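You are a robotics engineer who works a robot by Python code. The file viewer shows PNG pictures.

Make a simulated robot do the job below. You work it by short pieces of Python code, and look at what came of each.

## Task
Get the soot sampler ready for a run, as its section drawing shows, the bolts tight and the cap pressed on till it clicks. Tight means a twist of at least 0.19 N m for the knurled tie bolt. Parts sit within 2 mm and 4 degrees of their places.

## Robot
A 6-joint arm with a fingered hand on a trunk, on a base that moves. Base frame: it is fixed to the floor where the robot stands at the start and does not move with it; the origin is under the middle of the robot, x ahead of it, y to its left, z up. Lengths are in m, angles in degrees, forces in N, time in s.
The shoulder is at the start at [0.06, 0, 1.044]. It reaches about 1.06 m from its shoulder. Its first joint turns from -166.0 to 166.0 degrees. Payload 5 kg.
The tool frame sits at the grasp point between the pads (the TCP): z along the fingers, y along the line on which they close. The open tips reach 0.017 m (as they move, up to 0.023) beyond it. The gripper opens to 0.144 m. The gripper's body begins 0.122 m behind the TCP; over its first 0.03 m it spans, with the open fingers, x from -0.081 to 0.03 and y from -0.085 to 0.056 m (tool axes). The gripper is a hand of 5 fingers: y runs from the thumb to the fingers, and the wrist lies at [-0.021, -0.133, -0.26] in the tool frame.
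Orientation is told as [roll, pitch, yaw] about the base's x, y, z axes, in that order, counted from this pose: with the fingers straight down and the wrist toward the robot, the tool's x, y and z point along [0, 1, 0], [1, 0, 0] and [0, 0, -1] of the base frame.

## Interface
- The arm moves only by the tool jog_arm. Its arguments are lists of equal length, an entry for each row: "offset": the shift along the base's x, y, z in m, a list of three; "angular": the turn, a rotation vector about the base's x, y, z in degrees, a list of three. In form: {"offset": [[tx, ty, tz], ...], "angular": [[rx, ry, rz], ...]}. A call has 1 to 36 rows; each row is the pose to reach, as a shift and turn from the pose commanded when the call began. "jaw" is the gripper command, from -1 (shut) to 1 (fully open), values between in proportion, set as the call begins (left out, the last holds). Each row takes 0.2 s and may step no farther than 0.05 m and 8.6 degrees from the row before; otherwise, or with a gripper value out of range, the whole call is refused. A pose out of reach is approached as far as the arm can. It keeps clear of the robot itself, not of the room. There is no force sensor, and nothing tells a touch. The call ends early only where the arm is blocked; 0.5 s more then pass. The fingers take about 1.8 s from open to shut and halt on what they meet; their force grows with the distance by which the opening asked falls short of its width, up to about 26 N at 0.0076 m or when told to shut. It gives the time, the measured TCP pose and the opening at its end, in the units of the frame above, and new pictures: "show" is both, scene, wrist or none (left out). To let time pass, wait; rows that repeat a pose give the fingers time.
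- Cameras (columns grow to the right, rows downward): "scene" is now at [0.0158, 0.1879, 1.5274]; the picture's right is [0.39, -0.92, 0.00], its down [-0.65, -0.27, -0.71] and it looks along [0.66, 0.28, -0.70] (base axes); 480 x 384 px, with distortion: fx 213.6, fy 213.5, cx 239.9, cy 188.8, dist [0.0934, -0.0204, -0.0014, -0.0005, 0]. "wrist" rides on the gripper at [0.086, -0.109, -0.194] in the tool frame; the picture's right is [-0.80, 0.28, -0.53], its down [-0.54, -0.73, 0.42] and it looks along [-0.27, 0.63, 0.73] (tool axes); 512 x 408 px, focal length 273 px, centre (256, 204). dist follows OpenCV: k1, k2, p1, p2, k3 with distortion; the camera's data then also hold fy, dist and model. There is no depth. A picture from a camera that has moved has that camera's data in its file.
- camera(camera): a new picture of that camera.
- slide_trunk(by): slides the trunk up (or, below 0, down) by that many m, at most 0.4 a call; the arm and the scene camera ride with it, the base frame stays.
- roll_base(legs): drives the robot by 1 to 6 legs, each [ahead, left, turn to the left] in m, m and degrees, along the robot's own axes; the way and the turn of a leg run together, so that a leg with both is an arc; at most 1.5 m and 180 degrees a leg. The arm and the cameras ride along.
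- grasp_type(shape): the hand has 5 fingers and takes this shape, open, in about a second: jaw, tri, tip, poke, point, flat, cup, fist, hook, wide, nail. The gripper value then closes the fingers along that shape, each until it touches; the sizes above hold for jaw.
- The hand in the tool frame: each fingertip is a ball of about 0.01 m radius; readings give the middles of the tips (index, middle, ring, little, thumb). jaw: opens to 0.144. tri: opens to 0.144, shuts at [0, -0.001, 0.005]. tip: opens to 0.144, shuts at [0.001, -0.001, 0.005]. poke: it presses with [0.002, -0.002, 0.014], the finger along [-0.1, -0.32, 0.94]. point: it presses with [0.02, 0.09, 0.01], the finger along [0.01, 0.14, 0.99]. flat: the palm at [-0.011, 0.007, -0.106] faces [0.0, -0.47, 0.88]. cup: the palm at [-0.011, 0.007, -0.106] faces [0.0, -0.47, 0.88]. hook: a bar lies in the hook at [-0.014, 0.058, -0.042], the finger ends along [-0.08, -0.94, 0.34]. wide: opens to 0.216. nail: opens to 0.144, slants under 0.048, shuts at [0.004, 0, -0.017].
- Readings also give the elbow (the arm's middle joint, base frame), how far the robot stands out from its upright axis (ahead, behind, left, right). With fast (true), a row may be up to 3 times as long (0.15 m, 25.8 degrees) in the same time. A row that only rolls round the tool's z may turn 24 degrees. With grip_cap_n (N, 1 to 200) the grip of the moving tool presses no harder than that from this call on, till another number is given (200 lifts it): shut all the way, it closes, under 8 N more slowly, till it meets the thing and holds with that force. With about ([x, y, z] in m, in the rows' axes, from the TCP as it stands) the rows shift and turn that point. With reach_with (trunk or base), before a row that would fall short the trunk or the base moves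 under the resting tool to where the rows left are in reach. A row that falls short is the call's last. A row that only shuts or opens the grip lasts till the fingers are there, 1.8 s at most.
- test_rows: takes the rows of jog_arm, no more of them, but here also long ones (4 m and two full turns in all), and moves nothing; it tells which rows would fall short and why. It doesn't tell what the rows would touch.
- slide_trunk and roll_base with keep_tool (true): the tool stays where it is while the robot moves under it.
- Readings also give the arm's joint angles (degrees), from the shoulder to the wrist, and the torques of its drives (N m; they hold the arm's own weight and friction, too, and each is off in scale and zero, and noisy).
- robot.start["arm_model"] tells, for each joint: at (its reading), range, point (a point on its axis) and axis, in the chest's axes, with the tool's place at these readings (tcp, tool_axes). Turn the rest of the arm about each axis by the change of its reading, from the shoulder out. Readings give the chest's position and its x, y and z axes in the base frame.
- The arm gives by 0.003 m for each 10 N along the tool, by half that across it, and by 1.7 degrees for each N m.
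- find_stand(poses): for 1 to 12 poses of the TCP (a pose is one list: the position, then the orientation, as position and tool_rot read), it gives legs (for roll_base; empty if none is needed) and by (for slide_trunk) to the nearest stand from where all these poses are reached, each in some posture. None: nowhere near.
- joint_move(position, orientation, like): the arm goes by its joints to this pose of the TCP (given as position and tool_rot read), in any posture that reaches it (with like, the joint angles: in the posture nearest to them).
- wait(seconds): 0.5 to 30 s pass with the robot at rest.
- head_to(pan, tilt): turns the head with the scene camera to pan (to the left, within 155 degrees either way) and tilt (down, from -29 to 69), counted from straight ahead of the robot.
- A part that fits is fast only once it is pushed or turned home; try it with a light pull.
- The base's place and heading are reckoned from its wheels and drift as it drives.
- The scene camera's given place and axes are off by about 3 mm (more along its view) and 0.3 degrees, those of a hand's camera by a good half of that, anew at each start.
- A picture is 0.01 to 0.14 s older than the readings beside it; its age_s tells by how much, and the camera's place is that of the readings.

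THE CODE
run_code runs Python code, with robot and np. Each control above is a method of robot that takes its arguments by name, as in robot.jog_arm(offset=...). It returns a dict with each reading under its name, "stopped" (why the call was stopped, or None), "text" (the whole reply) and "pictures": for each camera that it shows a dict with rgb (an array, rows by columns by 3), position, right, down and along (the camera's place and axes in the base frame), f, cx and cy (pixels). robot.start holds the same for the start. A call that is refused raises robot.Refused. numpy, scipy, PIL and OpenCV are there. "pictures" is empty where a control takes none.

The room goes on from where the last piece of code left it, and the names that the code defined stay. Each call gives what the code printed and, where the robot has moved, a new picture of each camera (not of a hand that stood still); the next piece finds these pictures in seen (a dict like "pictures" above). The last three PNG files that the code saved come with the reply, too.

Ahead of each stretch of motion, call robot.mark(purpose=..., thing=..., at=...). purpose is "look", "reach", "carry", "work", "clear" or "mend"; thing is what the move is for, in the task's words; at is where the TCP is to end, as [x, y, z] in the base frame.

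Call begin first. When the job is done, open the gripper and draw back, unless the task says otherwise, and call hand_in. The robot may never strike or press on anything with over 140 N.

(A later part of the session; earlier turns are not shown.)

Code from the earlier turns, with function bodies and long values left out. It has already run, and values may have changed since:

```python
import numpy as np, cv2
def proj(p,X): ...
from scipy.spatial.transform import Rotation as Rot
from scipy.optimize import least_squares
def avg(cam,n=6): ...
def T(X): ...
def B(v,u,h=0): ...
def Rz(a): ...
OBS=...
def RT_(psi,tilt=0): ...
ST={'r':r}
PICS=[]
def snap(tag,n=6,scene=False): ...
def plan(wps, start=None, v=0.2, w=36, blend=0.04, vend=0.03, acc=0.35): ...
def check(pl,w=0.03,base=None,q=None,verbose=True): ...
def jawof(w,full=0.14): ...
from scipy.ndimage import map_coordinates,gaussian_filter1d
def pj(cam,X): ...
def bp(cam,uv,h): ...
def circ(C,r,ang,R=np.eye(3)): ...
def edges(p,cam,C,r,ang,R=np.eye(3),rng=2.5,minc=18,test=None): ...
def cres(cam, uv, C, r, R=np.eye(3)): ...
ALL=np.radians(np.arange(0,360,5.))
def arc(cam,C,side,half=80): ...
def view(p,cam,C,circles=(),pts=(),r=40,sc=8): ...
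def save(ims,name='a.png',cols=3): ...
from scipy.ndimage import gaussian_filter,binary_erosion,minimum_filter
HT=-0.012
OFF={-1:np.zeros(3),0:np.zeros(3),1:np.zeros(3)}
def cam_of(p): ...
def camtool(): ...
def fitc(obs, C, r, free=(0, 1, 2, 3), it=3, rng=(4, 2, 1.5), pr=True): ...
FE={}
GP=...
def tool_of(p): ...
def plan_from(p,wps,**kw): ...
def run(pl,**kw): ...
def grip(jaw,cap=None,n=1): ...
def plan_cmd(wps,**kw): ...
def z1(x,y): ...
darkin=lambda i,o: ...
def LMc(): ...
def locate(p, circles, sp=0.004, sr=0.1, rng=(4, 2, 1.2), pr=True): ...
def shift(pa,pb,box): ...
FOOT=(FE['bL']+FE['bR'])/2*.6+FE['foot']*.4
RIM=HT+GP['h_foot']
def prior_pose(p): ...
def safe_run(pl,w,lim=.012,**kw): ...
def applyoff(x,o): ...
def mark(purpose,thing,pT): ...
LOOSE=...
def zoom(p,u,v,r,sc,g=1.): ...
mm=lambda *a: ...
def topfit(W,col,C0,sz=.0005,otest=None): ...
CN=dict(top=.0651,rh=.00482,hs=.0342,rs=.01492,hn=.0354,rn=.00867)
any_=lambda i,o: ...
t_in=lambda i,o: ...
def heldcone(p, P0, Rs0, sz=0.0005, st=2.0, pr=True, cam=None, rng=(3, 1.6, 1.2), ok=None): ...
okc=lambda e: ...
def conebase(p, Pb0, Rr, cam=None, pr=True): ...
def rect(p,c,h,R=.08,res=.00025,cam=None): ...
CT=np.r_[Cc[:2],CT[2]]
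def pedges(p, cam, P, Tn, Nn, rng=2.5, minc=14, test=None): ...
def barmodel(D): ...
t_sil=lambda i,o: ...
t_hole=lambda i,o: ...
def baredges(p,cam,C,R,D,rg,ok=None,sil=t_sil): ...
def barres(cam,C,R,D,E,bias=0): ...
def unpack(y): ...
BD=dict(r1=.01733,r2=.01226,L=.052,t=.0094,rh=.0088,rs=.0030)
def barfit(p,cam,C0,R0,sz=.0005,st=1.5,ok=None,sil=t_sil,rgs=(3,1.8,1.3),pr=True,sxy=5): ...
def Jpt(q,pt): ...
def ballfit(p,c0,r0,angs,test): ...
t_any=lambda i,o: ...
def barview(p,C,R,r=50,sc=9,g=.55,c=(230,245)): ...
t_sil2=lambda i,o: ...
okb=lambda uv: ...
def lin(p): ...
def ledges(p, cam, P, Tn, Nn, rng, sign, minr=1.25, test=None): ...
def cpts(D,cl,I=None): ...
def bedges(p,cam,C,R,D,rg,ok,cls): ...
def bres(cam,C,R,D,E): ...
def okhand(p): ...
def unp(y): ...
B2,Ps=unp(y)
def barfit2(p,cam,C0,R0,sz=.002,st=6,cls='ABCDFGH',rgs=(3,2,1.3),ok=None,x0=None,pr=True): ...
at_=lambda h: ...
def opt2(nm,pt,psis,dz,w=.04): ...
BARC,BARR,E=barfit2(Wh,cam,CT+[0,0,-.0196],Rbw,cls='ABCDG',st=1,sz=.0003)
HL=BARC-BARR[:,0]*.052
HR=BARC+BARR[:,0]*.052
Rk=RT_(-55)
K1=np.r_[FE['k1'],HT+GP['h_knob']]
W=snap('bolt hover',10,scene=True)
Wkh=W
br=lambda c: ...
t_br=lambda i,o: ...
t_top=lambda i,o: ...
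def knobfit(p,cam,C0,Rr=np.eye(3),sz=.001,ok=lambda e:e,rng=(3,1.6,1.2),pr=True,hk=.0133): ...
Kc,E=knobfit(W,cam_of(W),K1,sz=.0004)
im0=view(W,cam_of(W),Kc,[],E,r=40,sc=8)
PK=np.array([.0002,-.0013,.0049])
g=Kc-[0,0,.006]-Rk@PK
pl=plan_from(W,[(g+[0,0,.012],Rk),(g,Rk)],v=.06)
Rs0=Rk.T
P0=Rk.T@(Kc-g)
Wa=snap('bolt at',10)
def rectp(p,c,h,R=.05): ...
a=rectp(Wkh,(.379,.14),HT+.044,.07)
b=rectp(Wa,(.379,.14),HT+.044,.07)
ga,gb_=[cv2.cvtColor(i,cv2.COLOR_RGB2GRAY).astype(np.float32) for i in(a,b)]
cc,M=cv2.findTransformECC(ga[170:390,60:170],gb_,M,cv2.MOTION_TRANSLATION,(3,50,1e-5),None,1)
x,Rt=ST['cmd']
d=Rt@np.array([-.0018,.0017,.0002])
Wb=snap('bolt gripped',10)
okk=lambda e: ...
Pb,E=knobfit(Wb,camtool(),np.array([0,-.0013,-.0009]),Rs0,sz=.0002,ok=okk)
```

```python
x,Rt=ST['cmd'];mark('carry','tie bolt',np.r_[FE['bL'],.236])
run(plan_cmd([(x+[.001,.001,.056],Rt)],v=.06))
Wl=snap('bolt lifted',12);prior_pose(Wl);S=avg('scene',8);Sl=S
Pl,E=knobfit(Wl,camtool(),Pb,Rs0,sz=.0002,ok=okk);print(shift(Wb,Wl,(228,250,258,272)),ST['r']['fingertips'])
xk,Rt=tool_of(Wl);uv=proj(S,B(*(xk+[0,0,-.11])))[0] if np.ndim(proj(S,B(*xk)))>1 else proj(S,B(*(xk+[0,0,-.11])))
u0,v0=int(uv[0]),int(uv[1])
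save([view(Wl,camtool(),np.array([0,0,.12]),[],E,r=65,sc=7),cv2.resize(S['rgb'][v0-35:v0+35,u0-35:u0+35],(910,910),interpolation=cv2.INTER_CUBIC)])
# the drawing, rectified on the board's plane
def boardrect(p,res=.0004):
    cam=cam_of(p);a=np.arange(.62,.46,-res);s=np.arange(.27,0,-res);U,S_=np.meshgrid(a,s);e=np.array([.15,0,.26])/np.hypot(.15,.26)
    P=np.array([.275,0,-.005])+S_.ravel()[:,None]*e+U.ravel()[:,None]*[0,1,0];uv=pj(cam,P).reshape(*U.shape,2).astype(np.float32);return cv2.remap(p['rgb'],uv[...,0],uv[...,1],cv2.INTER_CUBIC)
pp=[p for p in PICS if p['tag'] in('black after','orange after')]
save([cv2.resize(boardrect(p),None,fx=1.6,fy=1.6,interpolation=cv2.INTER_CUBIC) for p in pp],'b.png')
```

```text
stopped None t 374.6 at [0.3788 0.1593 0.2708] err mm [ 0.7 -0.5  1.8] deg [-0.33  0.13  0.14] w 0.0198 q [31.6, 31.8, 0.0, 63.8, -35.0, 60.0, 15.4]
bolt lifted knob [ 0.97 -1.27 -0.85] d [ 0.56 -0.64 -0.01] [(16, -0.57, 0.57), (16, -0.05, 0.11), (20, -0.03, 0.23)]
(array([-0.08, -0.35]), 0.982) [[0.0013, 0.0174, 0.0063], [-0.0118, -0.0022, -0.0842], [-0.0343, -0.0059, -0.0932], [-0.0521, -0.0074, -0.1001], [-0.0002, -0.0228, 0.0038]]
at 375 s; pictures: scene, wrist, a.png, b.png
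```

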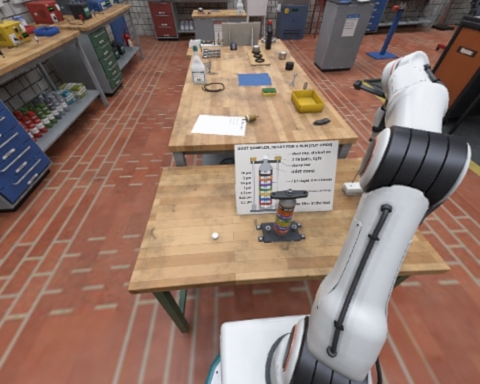

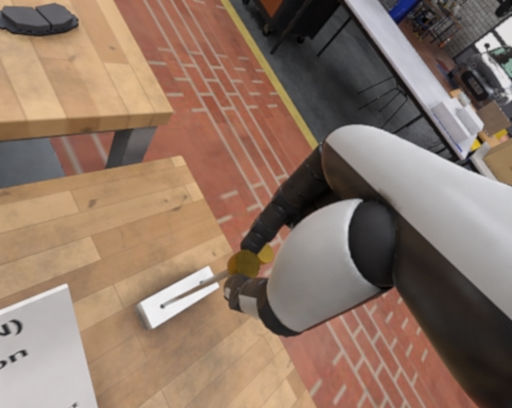

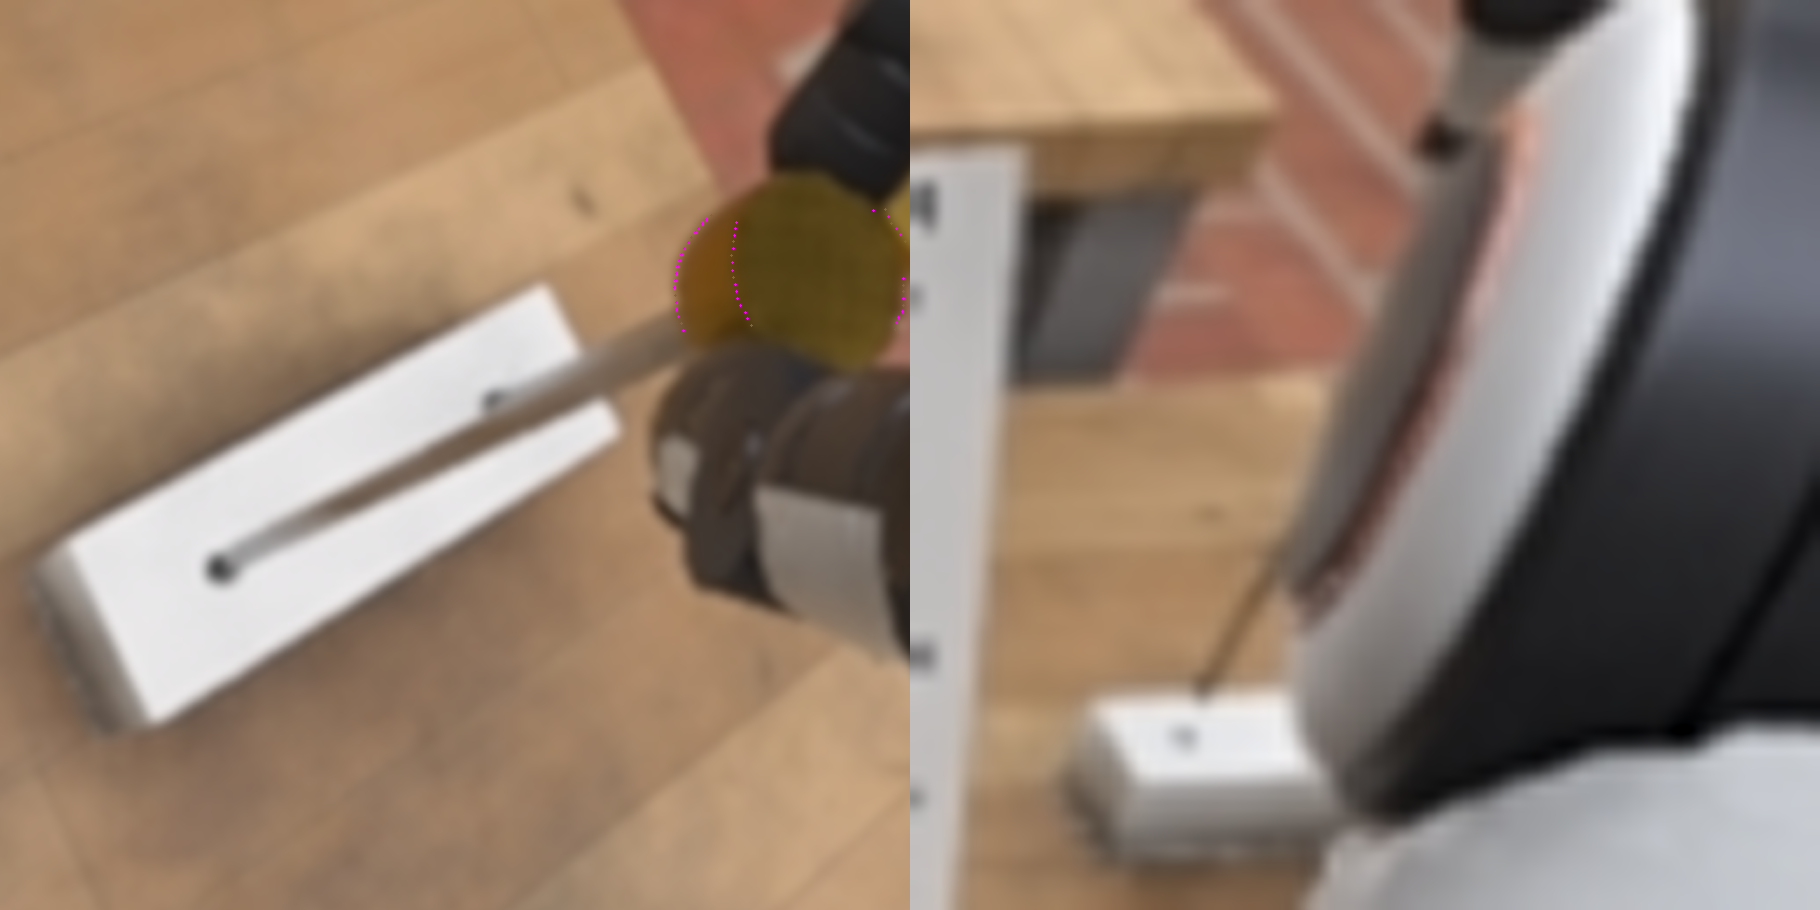

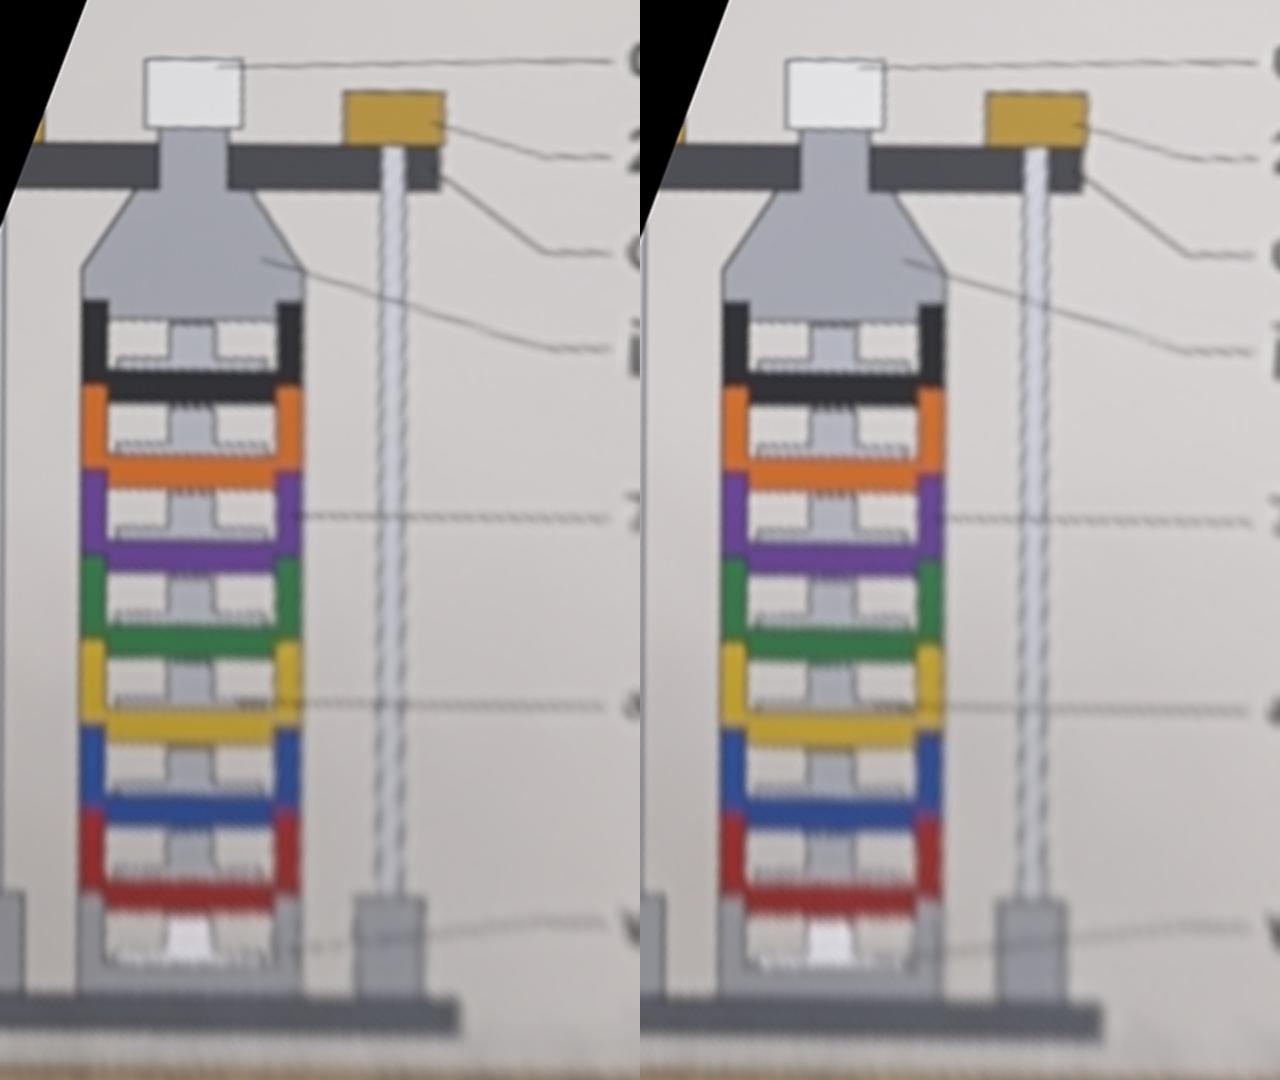

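```python
def rodline(p,K,T0,zs,pr=True,rng=3.):
    # centre of the rod across its picture at depths zs (tool frame): both edges are searched
    ct=camtool();out=[]
    S_=[gaussian_filter(p['rgb'][...,c].astype(np.float32),.4) for c in range(3)]
    for f_ in zs:
        P=K+(T0-K)*f_;uv=pj(ct,P)[0];t=pj(ct,P+(T0-K)*.01)[0]-uv;t/=np.linalg.norm(t);n=np.array([t[1],-t[0]]);Y=(P-ct[0])@ct[1];hw=.003/Y[2]*272.6
        d=np.arange(-rng-hw-2,rng+hw+2.01,.125);I=0
        for o in(-1,0,1): G=uv+o*t+d[:,None]*n;I=I+np.stack([map_coordinates(S_[c],[G[:,1],G[:,0]],order=3,mode='nearest') for c in range(3)],-1)/3
        g=np.linalg.norm(gaussian_filter1d(I,2,axis=0,order=1),axis=1)*8;cs=np.arange(-rng,rng+.01,.0625);ga,gb=np.interp(cs-hw,d,g),np.interp(cs+hw,d,g);sc=np.sqrt(ga*gb);k=sc.argmax();out.append((*(uv+cs[k]*n),sc[k],f_))
    return np.array(out)
def rodfit(p,K,T0,zs=np.arange(.25,.96,.025),mins=6,pr=True):
    # the tip moves only across the plane of sight; returns the new tip
    ct=camtool();T=T0.copy()
    for rg in(3,1.5):
        nrm=np.cross(K-ct[0],T-K);nrm/=np.linalg.norm(nrm);o=rodline(p,K,T,zs,rng=rg);o=o[o[:,2]>mins];D=np.c_[(o[:,:2]-[256,204])/272.6,np.ones(len(o))]@ct[1].T;D/=np.linalg.norm(D,axis=1)[:,None]
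        def f(y): m=np.cross(K+nrm*y[1]*1e-3-ct[0],T+nrm*y[0]*1e-3-ct[0]);return np.r_[D@m/np.linalg.norm(m)*272.6,y[1]/.6*.3]
        R_=least_squares(f,[0,0],loss='cauchy',f_scale=.25);T=T+nrm*R_.x[0]*1e-3
    if pr: print('rod tip',(T*1e3).round(2),'knob off %.2f'%R_.x[1],len(o),'mad %.2f'%np.median(np.abs(R_.fun)))
    return T,o[:,:2]
K=np.array([.0009,-.0018,-.00085]);T0=K+[0,0,.218]
T1,o=rodfit(Wl,K,T0,np.arange(.4,.95,.025))
xk,Rt=tool_of(Wl);cam=cam_of(Wl)
Hh=bp(cam,[[162.3,306.0]],HT+.044)[0]
sp=lambda X:np.ravel(proj(S,B(*X)))
print('hole',Hh,sp(Hh),'tip',[(L_,sp(xk+Rt@(K+(T1-K)*L_/218)).round(2)) for L_ in(210,215,220,225)])
c=sp(Hh).round().astype(int);g_=S['rgb'][c[1]-10:c[1]+4,c[0]-5:c[0]+9].astype(float).mean(2);print(c[0]-5,c[1]-10);print(g_.round().astype(int))
im=view(Wl,camtool(),K+(T1-K)*.9,[],[o]+[pj(camtool(),K+(T1-K)*L_/218) for L_ in(200,210,220,230)],r=22,sc=20);save([im])
```

```text
rod tip [  2.58  -0.46 217.15] knob off 0.16 22 mad 0.03
hole [0.3789 0.1641 0.0346] [353.0356 186.4309] tip [(210, array([356.04, 182.1 ])), (215, array([355.61, 182.91])), (220, array([355.18, 183.7 ])), (225, array([354.75, 184.49]))]
348 176
[[136 136 136 136 136 136 124 104 115 137 144 140 110 109]
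 [137 138 140 140 140 135 112 107 132 142 144 141 128 138]
 [136 137 139 141 141 126 102 119 138 141 148 158 153 148]
 [132 132 132 136 134 111 107 131 139 141 147 159 153 145]
 [129 129 128 129 119 100 119 137 139 140 148 157 150 142]
 [135 136 135 128  97 110 139 146 152 156 160 159 146 138]
 [176 180 181 171 138 170 190 193 200 205 201 172 143 131]
 [222 225 226 224 210 224 230 230 232 233 227 187 140 125]
 [230 230 223 223 229 231 232 232 234 236 232 193 137 118]
 [229 224 194 185 223 231 231 232 233 235 235 205 144 114]
 [229 228 212 200 225 231 232 233 235 236 237 222 166 118]
 [231 230 229 228 231 231 232 234 234 235 237 231 196 138]
 [221 222 221 221 219 218 217 217 214 211 206 201 189 161]
 [175 174 171 170 168 167 165 164 162 159 156 153 153 148]]
at 375 s; pictures: a.png
```

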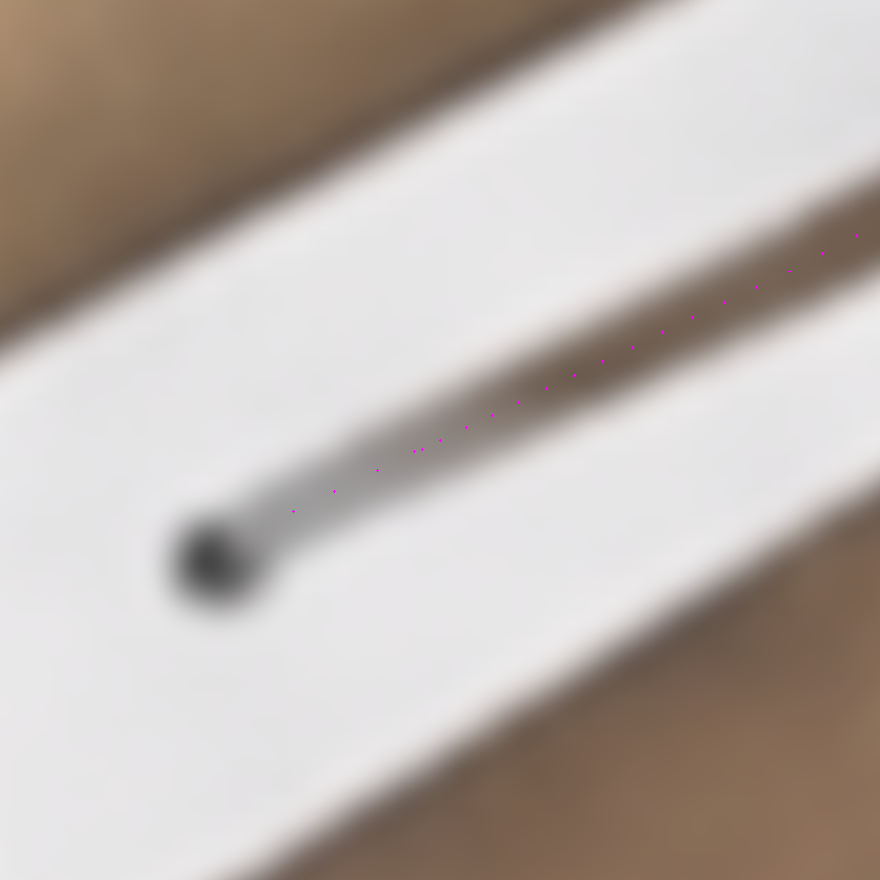

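```python
dv=camtool()[0]*[1,1,0];dv/=np.linalg.norm(dv);LB=.220
Tt=K+(T1-K)*LB/.218+dv*.0043;print(Tt*1e3)
def upright(psi,K,Tt):
    R=RT_(psi);a=R@(Tt-K);a/=np.linalg.norm(a);return Rot.align_vectors([[0,0,-1.]],[a])[0].as_matrix()@R
Rs=upright(-68,K,Tt);hov=HL+[0,0,.008]-Rs@Tt
c,Rk_=ST['cmd']
pl=plan([(np.array([.355,.175,.37]),Rk_),(np.array([.215,.34,.487]),Rs),(hov+[.003,-.01,.043],Rs),(hov,Rs)],start=ST['cmd'],v=.2,blend=.05,acc=.2)
def rodclear(pl,K,Tt,skip=()):
    P=K+np.linspace(.08,1,25)[:,None]*(Tt-K);o={}
    for k,f in {**OBS,**LOOSE}.items():
        if k not in skip: o[k]=round(min(float(f(p+P@R.T).min())-.003 for p,R in pl[1]),3)
    print('rod',{k:v for k,v in o.items() if v<.05});return min(o.values())
OBS.pop('bolt1',None);assert rodclear(pl,K,Tt)>.004
safe_run(pl,.02)
W=snap('bolt over',12,scene=True);Wo1=W;El=locate(W,LMc(),sp=.004);x,Rt=tool_of(W);print(shift(Wl,W,(228,250,258,272)))
cam=cam_of(W);save([view(W,cam,HL,[(HL,.0037)],[pj(camtool(),Tt)]+[e[0] for e in El],r=45,sc=10)])
```

```text
[  5.2678  -3.8131 219.1502]
rod {'holder': 0.021, 'stack': 0.027, 'bar': 0.005}
rows 21 ikerr 0.00 maxdq 5 q_end [-17.  -8.   0.  90. -77. 116.  42.] elbow max 90 q6 min 61 q7 9..42 {'bolt2': 0.058}
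stopped None t 379.9 at [0.1796 0.5773 0.4476] err mm [ 1.1 -0.6  1.3] deg [-0.26  0.15  0.04] w 0.0202 q [-16.4, -7.9, 0.0, 89.5, -76.8, 116.6, 41.3]
fix [-0.8  -0.97 -2.96 -0.66 -0.14 -1.68] [(72, 0.3), (72, 0.05), (72, 0.24), (72, 0.07), (9, 0.77)]
(array([-1.04, -0.2 ]), 0.905)
at 380 s; pictures: scene, wrist, a.png
```

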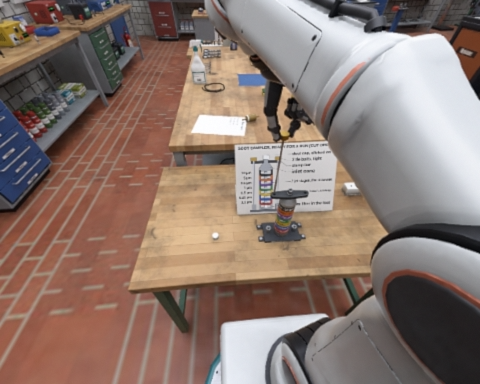

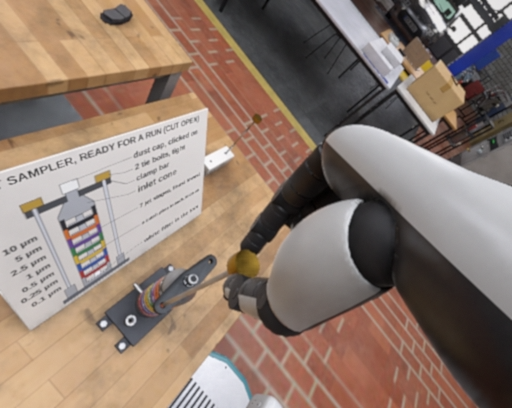

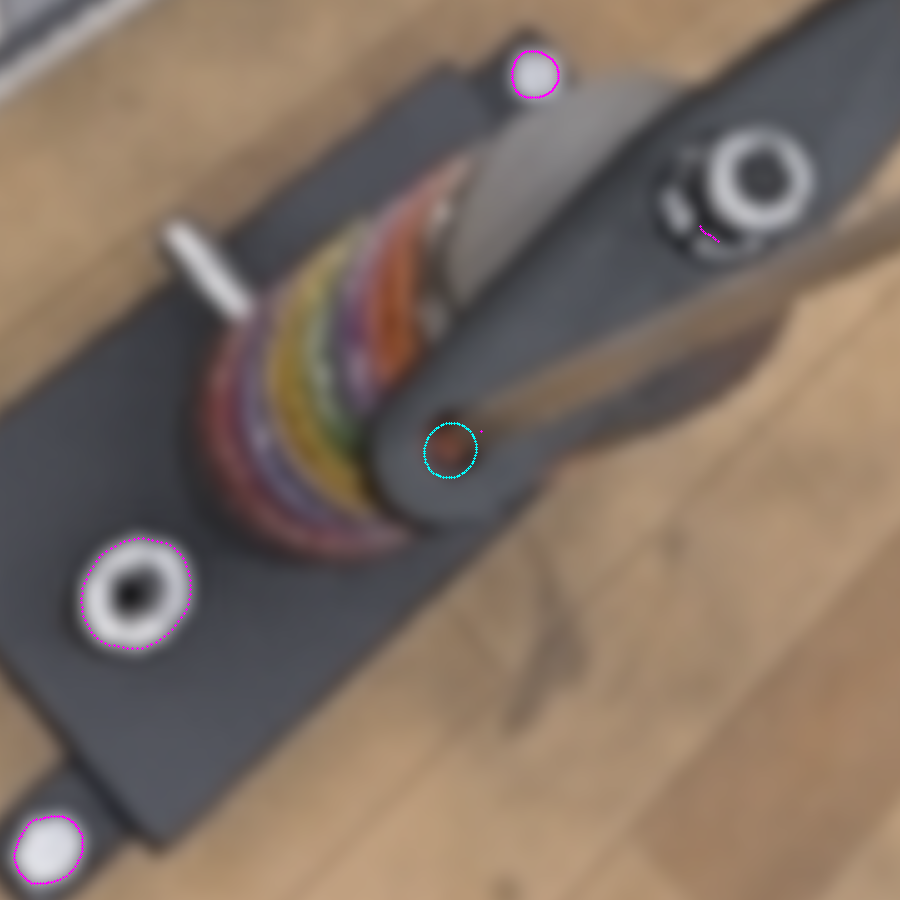

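```python
S=avg('scene',12);So1=S
Kn,E=knobfit(W,camtool(),K,Rs0,sz=.0002,ok=okk)
T2,o=rodfit(W,K,Tt,np.arange(.2,.97,.02),mins=4)
Cn,rn_,En=fitc([(W,'all',darkin)],CT,CN['rh'],free=(0,1),rng=(2,1.5,1.2));print('neck',(Cn-CT)*1e3)
print('tip - hole',(x+Rt@T2-HL)*1e3,'axis',Rt@(T2-K)/LB)
def sview(S,Xc,pts,r=40,sc=11,off=(0,0),g=1.):
    sp=lambda X:np.ravel(proj(S,B(*X)))+off;c=sp(Xc).round().astype(int)
    im=cv2.resize(S['rgb'][c[1]-r:c[1]+r,c[0]-r:c[0]+r],None,fx=sc,fy=sc,interpolation=cv2.INTER_CUBIC);im=((im/255.)**g*255).astype(np.uint8)
    for X in pts: q=(sp(X)-c+r+.5)*sc;cv2.circle(im,(int(round(q[0])),int(round(q[1]))),1,(0,255,255),-1)
    return im
Pm,_,Kk=barmodel(B2);pts=[x+Rt@(K+(T2-K)*f_) for f_ in np.linspace(0,1,15)]+list(BARC+Pm[Kk!=1][::2]@BARR.T)+list(circ(CT,.008,ALL[::4]))+list(circ(x+Rt@K,.0126,ALL[::4]))
save([sview(S,x+Rt@(K+(T2-K)*.6),pts),cv2.resize(zoom(W,175,298,20,22,.8),(880,880))])
```

```text
bolt over knob [ 1.48 -1.83 -0.82] d [ 0.46  0.36 -0.03] [(20, -0.21, 0.28), (8, -0.57, 0.32), (13, -0.32, 0.1)]
rod tip [  5.78  -3.39 219.14] knob off 0.26 39 mad 0.08
C [0.1794 0.5268 0.2387] h 248.11 r 4.82 n [72] mad 0.26
neck [ 0.5057 -0.9397  0.    ]
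tip - hole [ 0.2484 -3.0082  6.3787] axis [ 0.0004 -0.0061 -1.0002]
at 380 s; pictures: a.png
```

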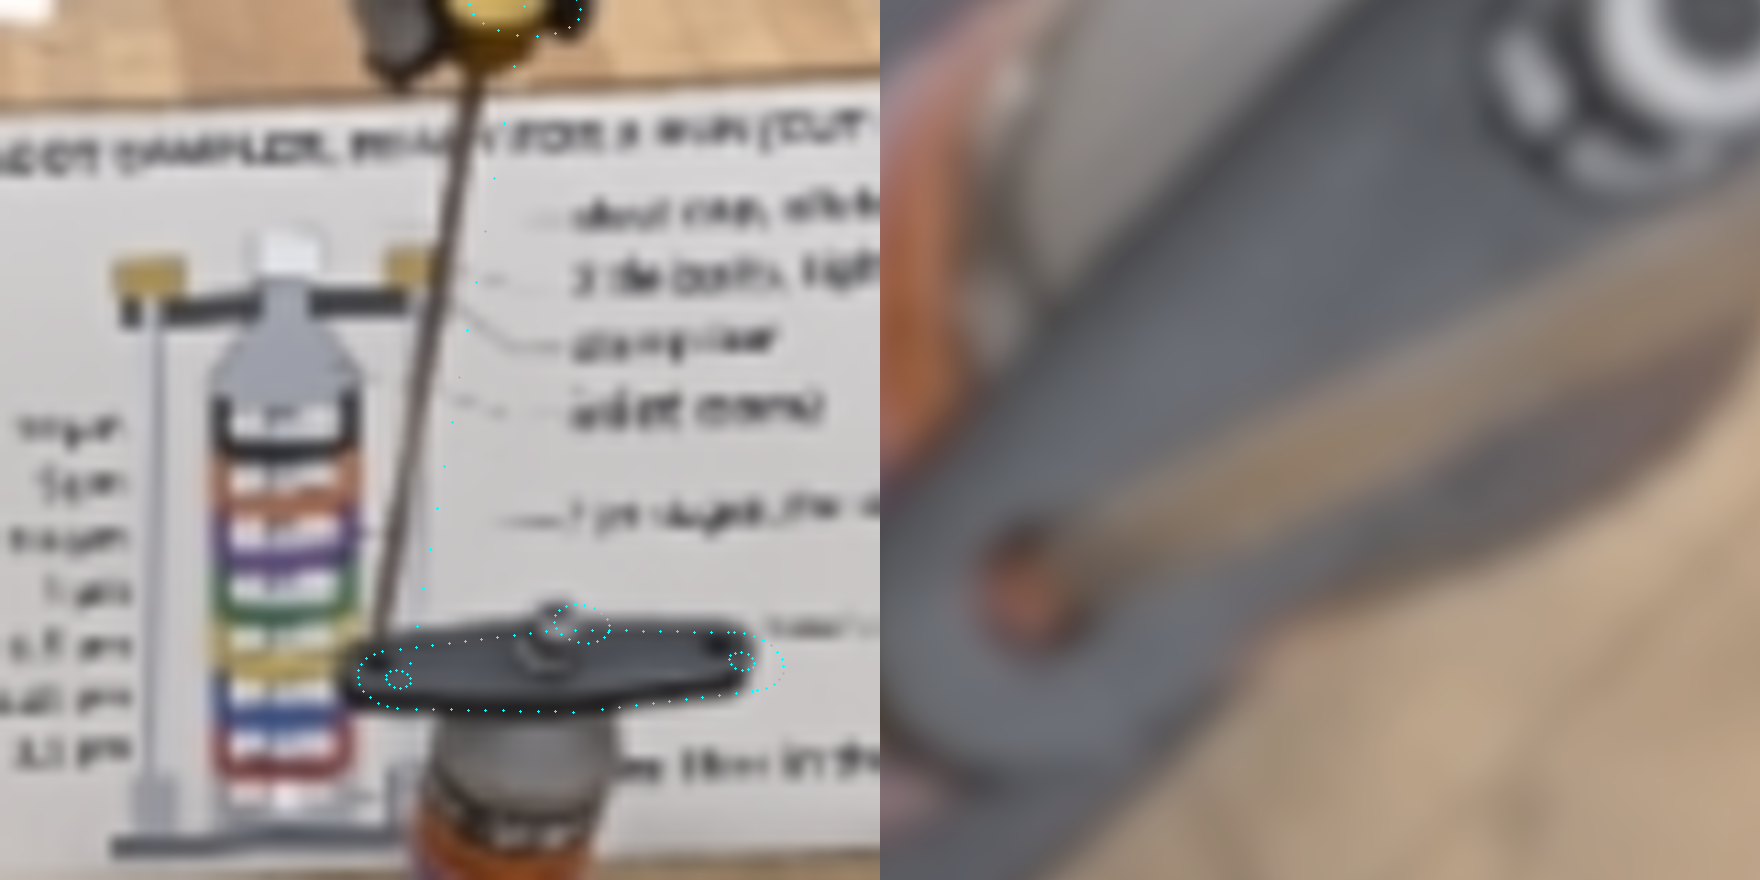

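```python
def Tinv(X):
    o=OFF[ST['stand']];c=np.array([0,.4,0]);return Rz(-np.degrees(o[2]))@(np.array(X)-c-[o[0],o[1],0])+c
def virt(S,target):
    pos=applyoff(T(S['position']),OFF[ST['stand']]);z=target-pos;z/=np.linalg.norm(z);xr=np.cross(z,[0,0,1.]);xr/=np.linalg.norm(xr);R=np.c_[xr,np.cross(z,xr),z]
    U,V=np.meshgrid(np.arange(512.),np.arange(408.));P=pos+np.c_[(U.ravel()-256)/272.6,(V.ravel()-204)/272.6,np.ones(U.size)]@R.T
    O=np.array(B(*Tinv([0,0,0])));M=np.array([np.array(B(*Tinv(e)))-O for e in np.eye(3)]);uv=proj(S,O+P@M).reshape(408,512,2).astype(np.float32)
    return dict(rgb=cv2.remap(S['rgb'],uv[...,0],uv[...,1],cv2.INTER_LANCZOS4),tag='scene'),(pos,R)
V,vc0=virt(S,np.r_[FOOT,.25])
def valign(V,vc0,knobs=(),pr=True,w0=(0,0,0)):
    w=np.array(w0,float);camw=lambda w:(vc0[0],vc0[1]@cv2.Rodrigues(w*1e-3)[0])
    for rg in(4,2,1.3,1.3):
        cam=camw(w);Eb=baredges(V,cam,BARC,BARR,{**BD,'t':.010,'r1':.017,'r2':.0121},rg,sil=lambda i,o:i.mean()<100 and o.mean()>i.mean()+45);Eb=[e for e in Eb if barmodel(BD)[2][e[0][0]]==0]
        El=[(edges(V,cam,C,r_,ALL[::3],rng=rg,test=t),C,r_) for C,r_,t,a,_ in LMc()];El=[e for e in El if len(e[0])>14]
        Ek=[(edges(V,cam,C,.0124,arc(cam,C,'far',100),rng=rg,test=t_br),C,.0124) for C in knobs]
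        f=lambda y:np.concatenate([barres(camw(y[:3]),BARC,BARR,{**BD,'t':.010,'r1':.017,'r2':.0121},Eb,y[3])]+[(cres(camw(y[:3]),e,C,r_)-y[4])*.7 for e,C,r_ in El]+[cres(camw(y[:3]),e,C,r_)*.5 for e,C,r_ in Ek if len(e)]+[y[:3]/30,y[3:]])
        R_=least_squares(f,np.r_[w,-.2,0],loss='cauchy',f_scale=.3);w=R_.x[:3]
    if pr: print('scene rot mrad',R_.x.round(2),sum(len(e[0]) for e in Eb),[len(e[0]) for e in El],'mad %.2f'%np.median(np.abs(R_.fun)))
    return camw(w),w,[e[2] for e in Eb]+[e[0] for e in El+Ek if len(e[0])]
vc,wv,Ev=valign(V,vc0)
def vrod(V,vc,Kw,Tw,fs,dark=True):
    g=gaussian_filter((V['rgb'].astype(np.float32).mean(2)),.3);out=[]
    for f_ in fs:
        P=Kw+(Tw-Kw)*f_;uv=pj(vc,P)[0];d=np.arange(-4.5,4.51,.05);I=map_coordinates(g,[uv[1]+0*d,uv[0]+d],order=3);c=gaussian_filter1d(I,12,order=2)*400*(1 if dark else -1);k=20+c[20:-20].argmax()
        out.append((f_,d[k],c[k],(P-vc[0])@vc[1][:,2]/272.6*1e3*d[k],uv[0]+d[k],uv[1]))
    return np.array(out)
Kw,Tw=x+Rt@K,x+Rt@T2;o=vrod(V,vc,Kw,Tw,np.arange(.13,.92,.015));o=o[o[:,2]>15]
R_=least_squares(lambda y:o[:,3]-(y[0]*(1-o[:,0])+y[1]*o[:,0]),[0,0],loss='cauchy',f_scale=.4);print('rod right of model mm (knob,tip)',R_.x.round(2),len(o),np.median(np.abs(R_.fun)).round(2),'right',vc[1][:,0].round(2))
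save([view(V,vc,np.r_[FOOT,.25],[(CT,.008),(HL,.0037),(HR,.0037),(Kw,.0126)],Ev+[o[:,4:]],r=75,sc=8)])
```

```text
scene rot mrad [-2.56  6.08  0.87 -0.13 -0.01] 122 [24, 24, 22, 19, 24, 24] mad 0.18
rod right of model mm (knob,tip) [-1.62 -3.48] 53 0.11 right [-0.39 -0.92  0.  ]
at 380 s; pictures: a.png
```

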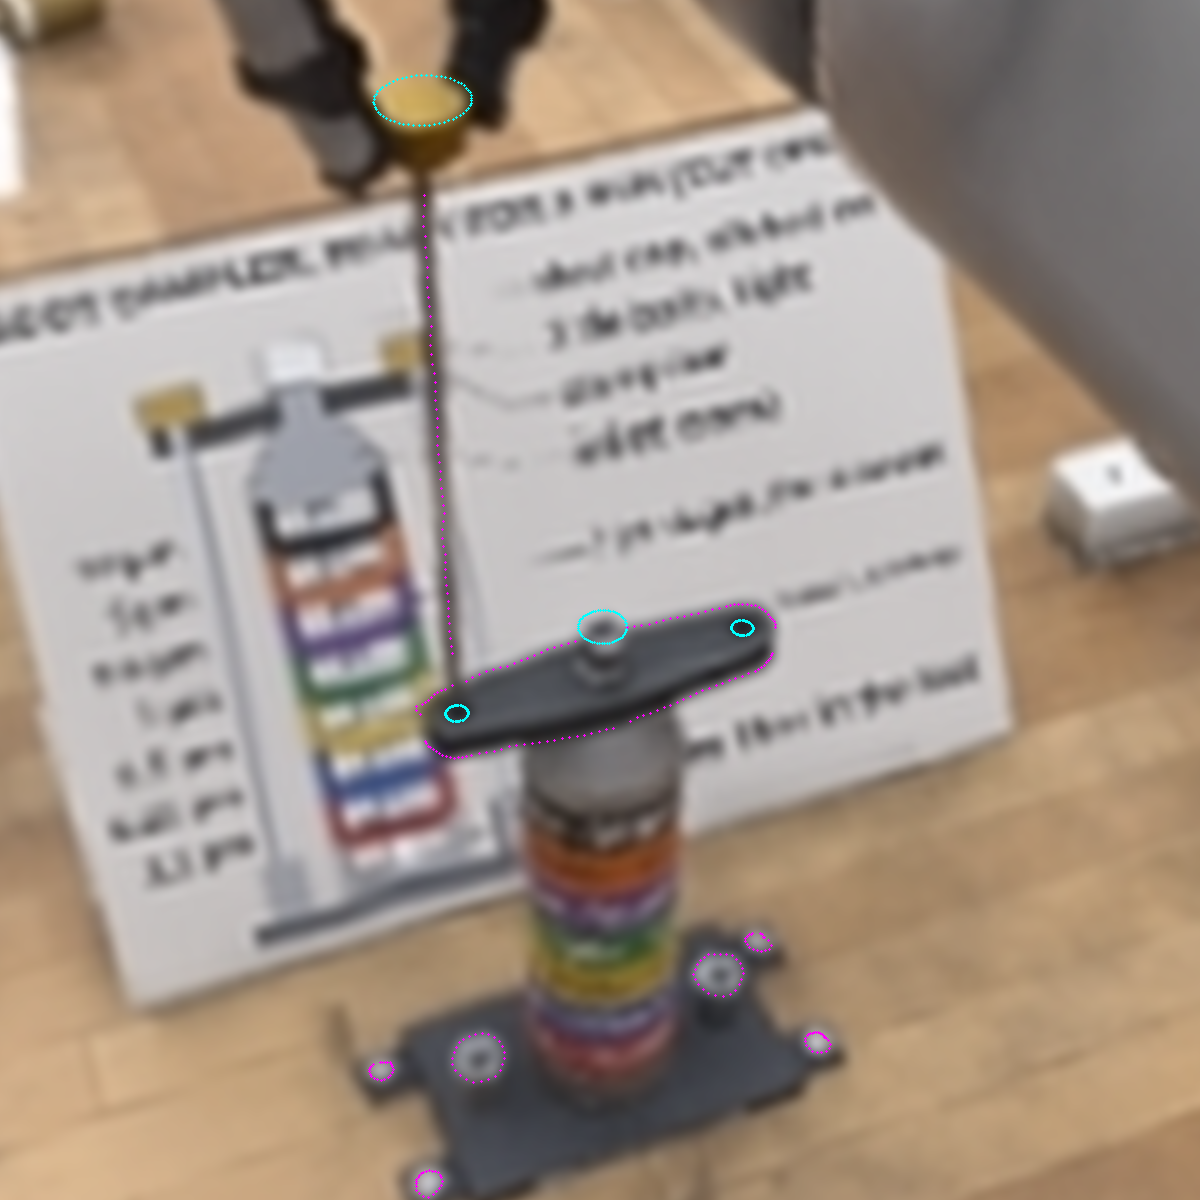

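```python
def boltlook(tag,Tt,hole,Wref,fs=np.arange(.13,.92,.015),zs=np.arange(.2,.97,.02),extra=()):
    W=snap(tag,12);S=avg('scene',10);El=locate(W,LMc()+[(CT,CN['rh'],darkin,'all',.8)]+list(extra),sp=.004,sr=.15);x,Rt=tool_of(W)
    T2,ow=rodfit(W,K,Tt,zs,mins=4);V,vc0=virt(S,np.r_[FOOT,.25]);vc,w_,Ev=valign(V,vc0,w0=wv)
    Kw,Tw=x+Rt@K,x+Rt@T2;o=vrod(V,vc,Kw,Tw,fs);o=o[o[:,2]>12];y=np.zeros(2)
    if len(o)>8: R_=least_squares(lambda y:np.r_[o[:,3]-(y[0]*(1-o[:,0])+y[1]*o[:,0]),y[0]*.3],[0,0],loss='cauchy',f_scale=.4);y=R_.x;print('rod right of model (knob,tip)',y.round(2),len(o),np.median(np.abs(R_.fun)).round(2))
    ip=Rt@dv;ip[2]=0;s=ip@vc[1][:,0];Kw2=Kw+ip*y[0]*1e-3/s;Tw2=Tw+ip*y[1]*1e-3/s
    fh=(Kw2[2]-hole[2])/(Kw2[2]-Tw2[2]);print('rod - hole at bar',((Kw2+(Tw2-Kw2)*fh-hole)*1e3).round(2)[:2],'tip',((Tw2-hole)*1e3).round(2),'knob shift',shift(Wref,W,(228,250,258,272)),ST['r']['joint torques'])
    save([view(W,cam_of(W),hole,[(hole,.0037)],[ow],r=50,sc=8),view(V,vc,np.r_[FOOT,.22],[(CT,.008),(HL,.0037),(HR,.0037),(Kw2,.0126)],[o[:,4:]],r=80,sc=5)])
    return W,V,vc,Kw2,Tw2,T2
Tt=T2+dv*.0019
x0_,R0_=ST['cmd'];d=np.array([-.00055,-.00065,0]);mark('work','tie bolt',np.r_[FE['bL'],.236])
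run(plan_cmd([(x0_+d+[0,0,-.003],R0_),(x0_+d+[0,0,-.0125],R0_)],v=.015,vend=.012,blend=.001))
W,V2,vc2,Kw,Tw,T2=boltlook('bolt in bar',Tt,HL,Wo1)
print('bar shift in scene',shift(V,V2,(240,210,280,226)))
```

```text
stopped None t 381.4 at [0.1785 0.5769 0.4349] err mm [ 0.7 -0.4  1.1] deg [-0.26  0.14 -0.03] w 0.0202 q [-16.4, -8.4, 0.0, 91.8, -75.7, 114.6, 43.5]
fix [ 0.64  0.17 -1.33 -2.15  0.88 -1.63] [(72, 0.27), (72, 0.07), (72, 0.13), (72, 0.06), (72, 0.31)]
rod tip [  7.    -4.85 219.14] knob off 0.36 39 mad 0.16
scene rot mrad [-2.42  6.13  0.93 -0.13 -0.01] 121 [24, 24, 21, 16, 24, 24] mad 0.19
rod right of model (knob,tip) [-0.97 -0.97] 53 0.18
rod - hole at bar [ 1.15 -0.11] tip [ 1.16 -0.11 -4.51] knob shift (array([-0.01,  0.22]), 0.983) [0.23, -14.57, -0.61, -16.65, -2.41, -1.75, 0.13]
bar shift in scene (array([-0.  ,  0.03]), 1.0)
at 381 s; pictures: scene, wrist, a.png
```

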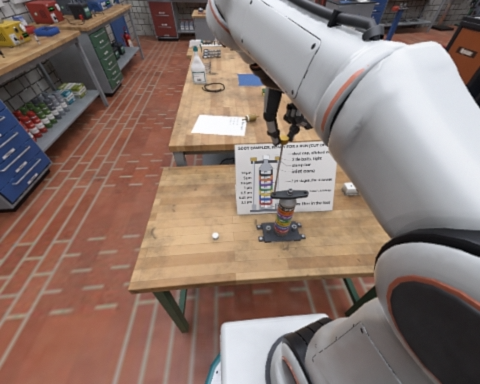

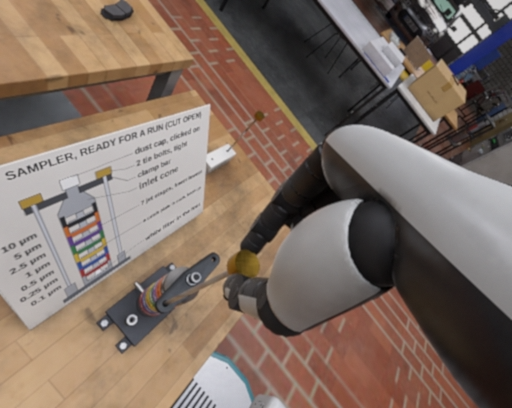

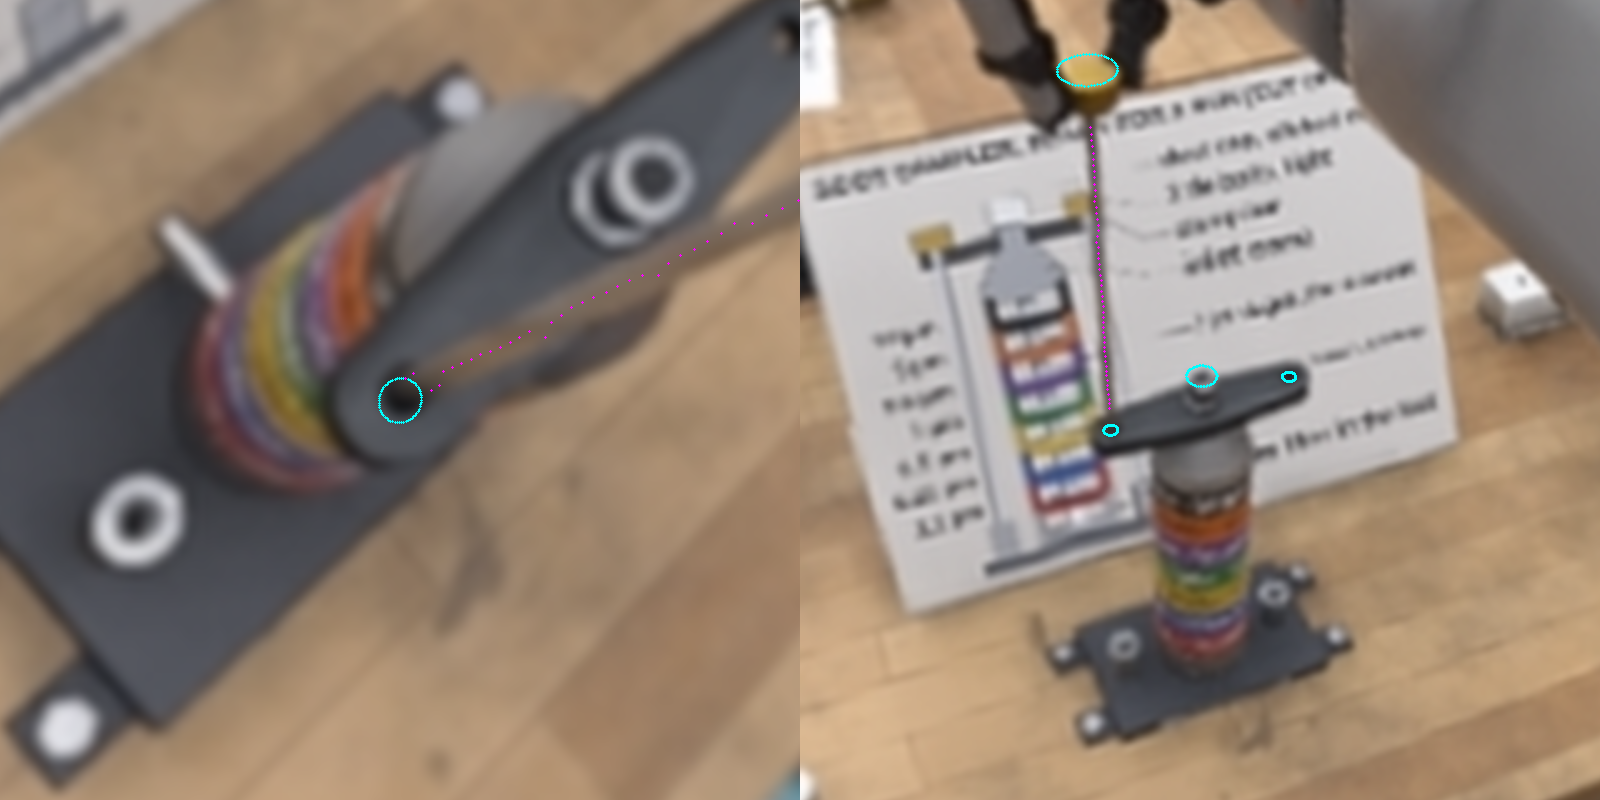

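```python
def onto_line(W,Kw,Tw,A,Bp,htip,R0=None):
    # pose that lays the held bolt on the line A->Bp with its tip at height htip; the start is W's pose, corrected by the knob seen
    x,Rt=tool_of(W);x=x+(Kw-(x+Rt@K));a=(Tw-Kw)/np.linalg.norm(Tw-Kw);b=(Bp-A)/np.linalg.norm(Bp-A)
    Rn=Rot.align_vectors([b],[a])[0].as_matrix()@Rt;tip=A+b*(htip-A[2])/b[2];return (x,Rt),(tip-b*LB-Rn@K,Rn)
BL=np.r_[FE['bL'],RIM];BR=np.r_[FE['bR'],RIM];print(Kw,(Tw-Kw)/LB)
st,(p1,R1)=onto_line(W,Kw,Tw,HL+[.0005,0,0],BL,.19);_,(p2,R2)=onto_line(W,Kw,Tw,HL+[.0005,0,0],BL,RIM+.012)
pl=plan([(p1,R1),(p2,R2)],start=st,v=.06,w=10,vend=.02,blend=.01);print(st[0],p1,p2);check(pl,.02);run(pl)
Tt=T2
W,V2,vc2,Kw,Tw,T2=boltlook('bolt over boss',Tt,HL,Wo1,fs=np.r_[np.arange(.32,.95,.015)],zs=np.arange(.3,.97,.02))
print('tip - boss',(Tw-BL)*1e3,'bar shift in scene',shift(V,V2,(250,208,280,224)))
```

```text
[0.1792 0.5797 0.4347] [ 0.0023  0.0006 -1.0004]
[0.1791 0.5777 0.4339] [0.178  0.5778 0.4092] [0.1787 0.5779 0.258 ]
rows 16 ikerr 0.00 maxdq 2 q_end [-17.  -8.   0. 116. -66.  88.  71.] elbow max 116 q6 min 88 q7 45..71 {}
stopped None t 385.0 at [0.1771 0.5766 0.2587] err mm [-1.6 -1.3  0.7] deg [0.2  0.17 0.2 ] w 0.0202 q [-16.4, -8.3, 0.0, 116.4, -65.3, 88.3, 70.9]
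fix [ 0.94  0.01 -1.81 -3.41 -0.78 -1.58] [(67, 0.16), (20, 0.29), (72, 0.09), (72, 0.19), (72, 0.09), (10, 0.44), (15, 0.15)]
rod tip [  7.05  -4.81 219.14] knob off 0.68 33 mad 0.10
scene rot mrad [-2.16  6.47  2.62 -0.22 -0.06] 101 [24, 24, 20, 17, 24, 24] mad 0.21
rod right of model (knob,tip) [-0.84 -1.46] 37 0.31
rod - hole at bar [-0.08 -0.91] tip [   0.54   -0.32 -181.1 ] knob shift (array([0.73, 1.81]), 0.659) [-0.89, -14.77, -0.79, -16.21, -2.41, -0.59, 0.13]
tip - boss [-0.8389 -0.412  11.2274] bar shift in scene (array([-0.1 , -0.04]), 0.993)
at 385 s; pictures: scene, wrist, a.png
```

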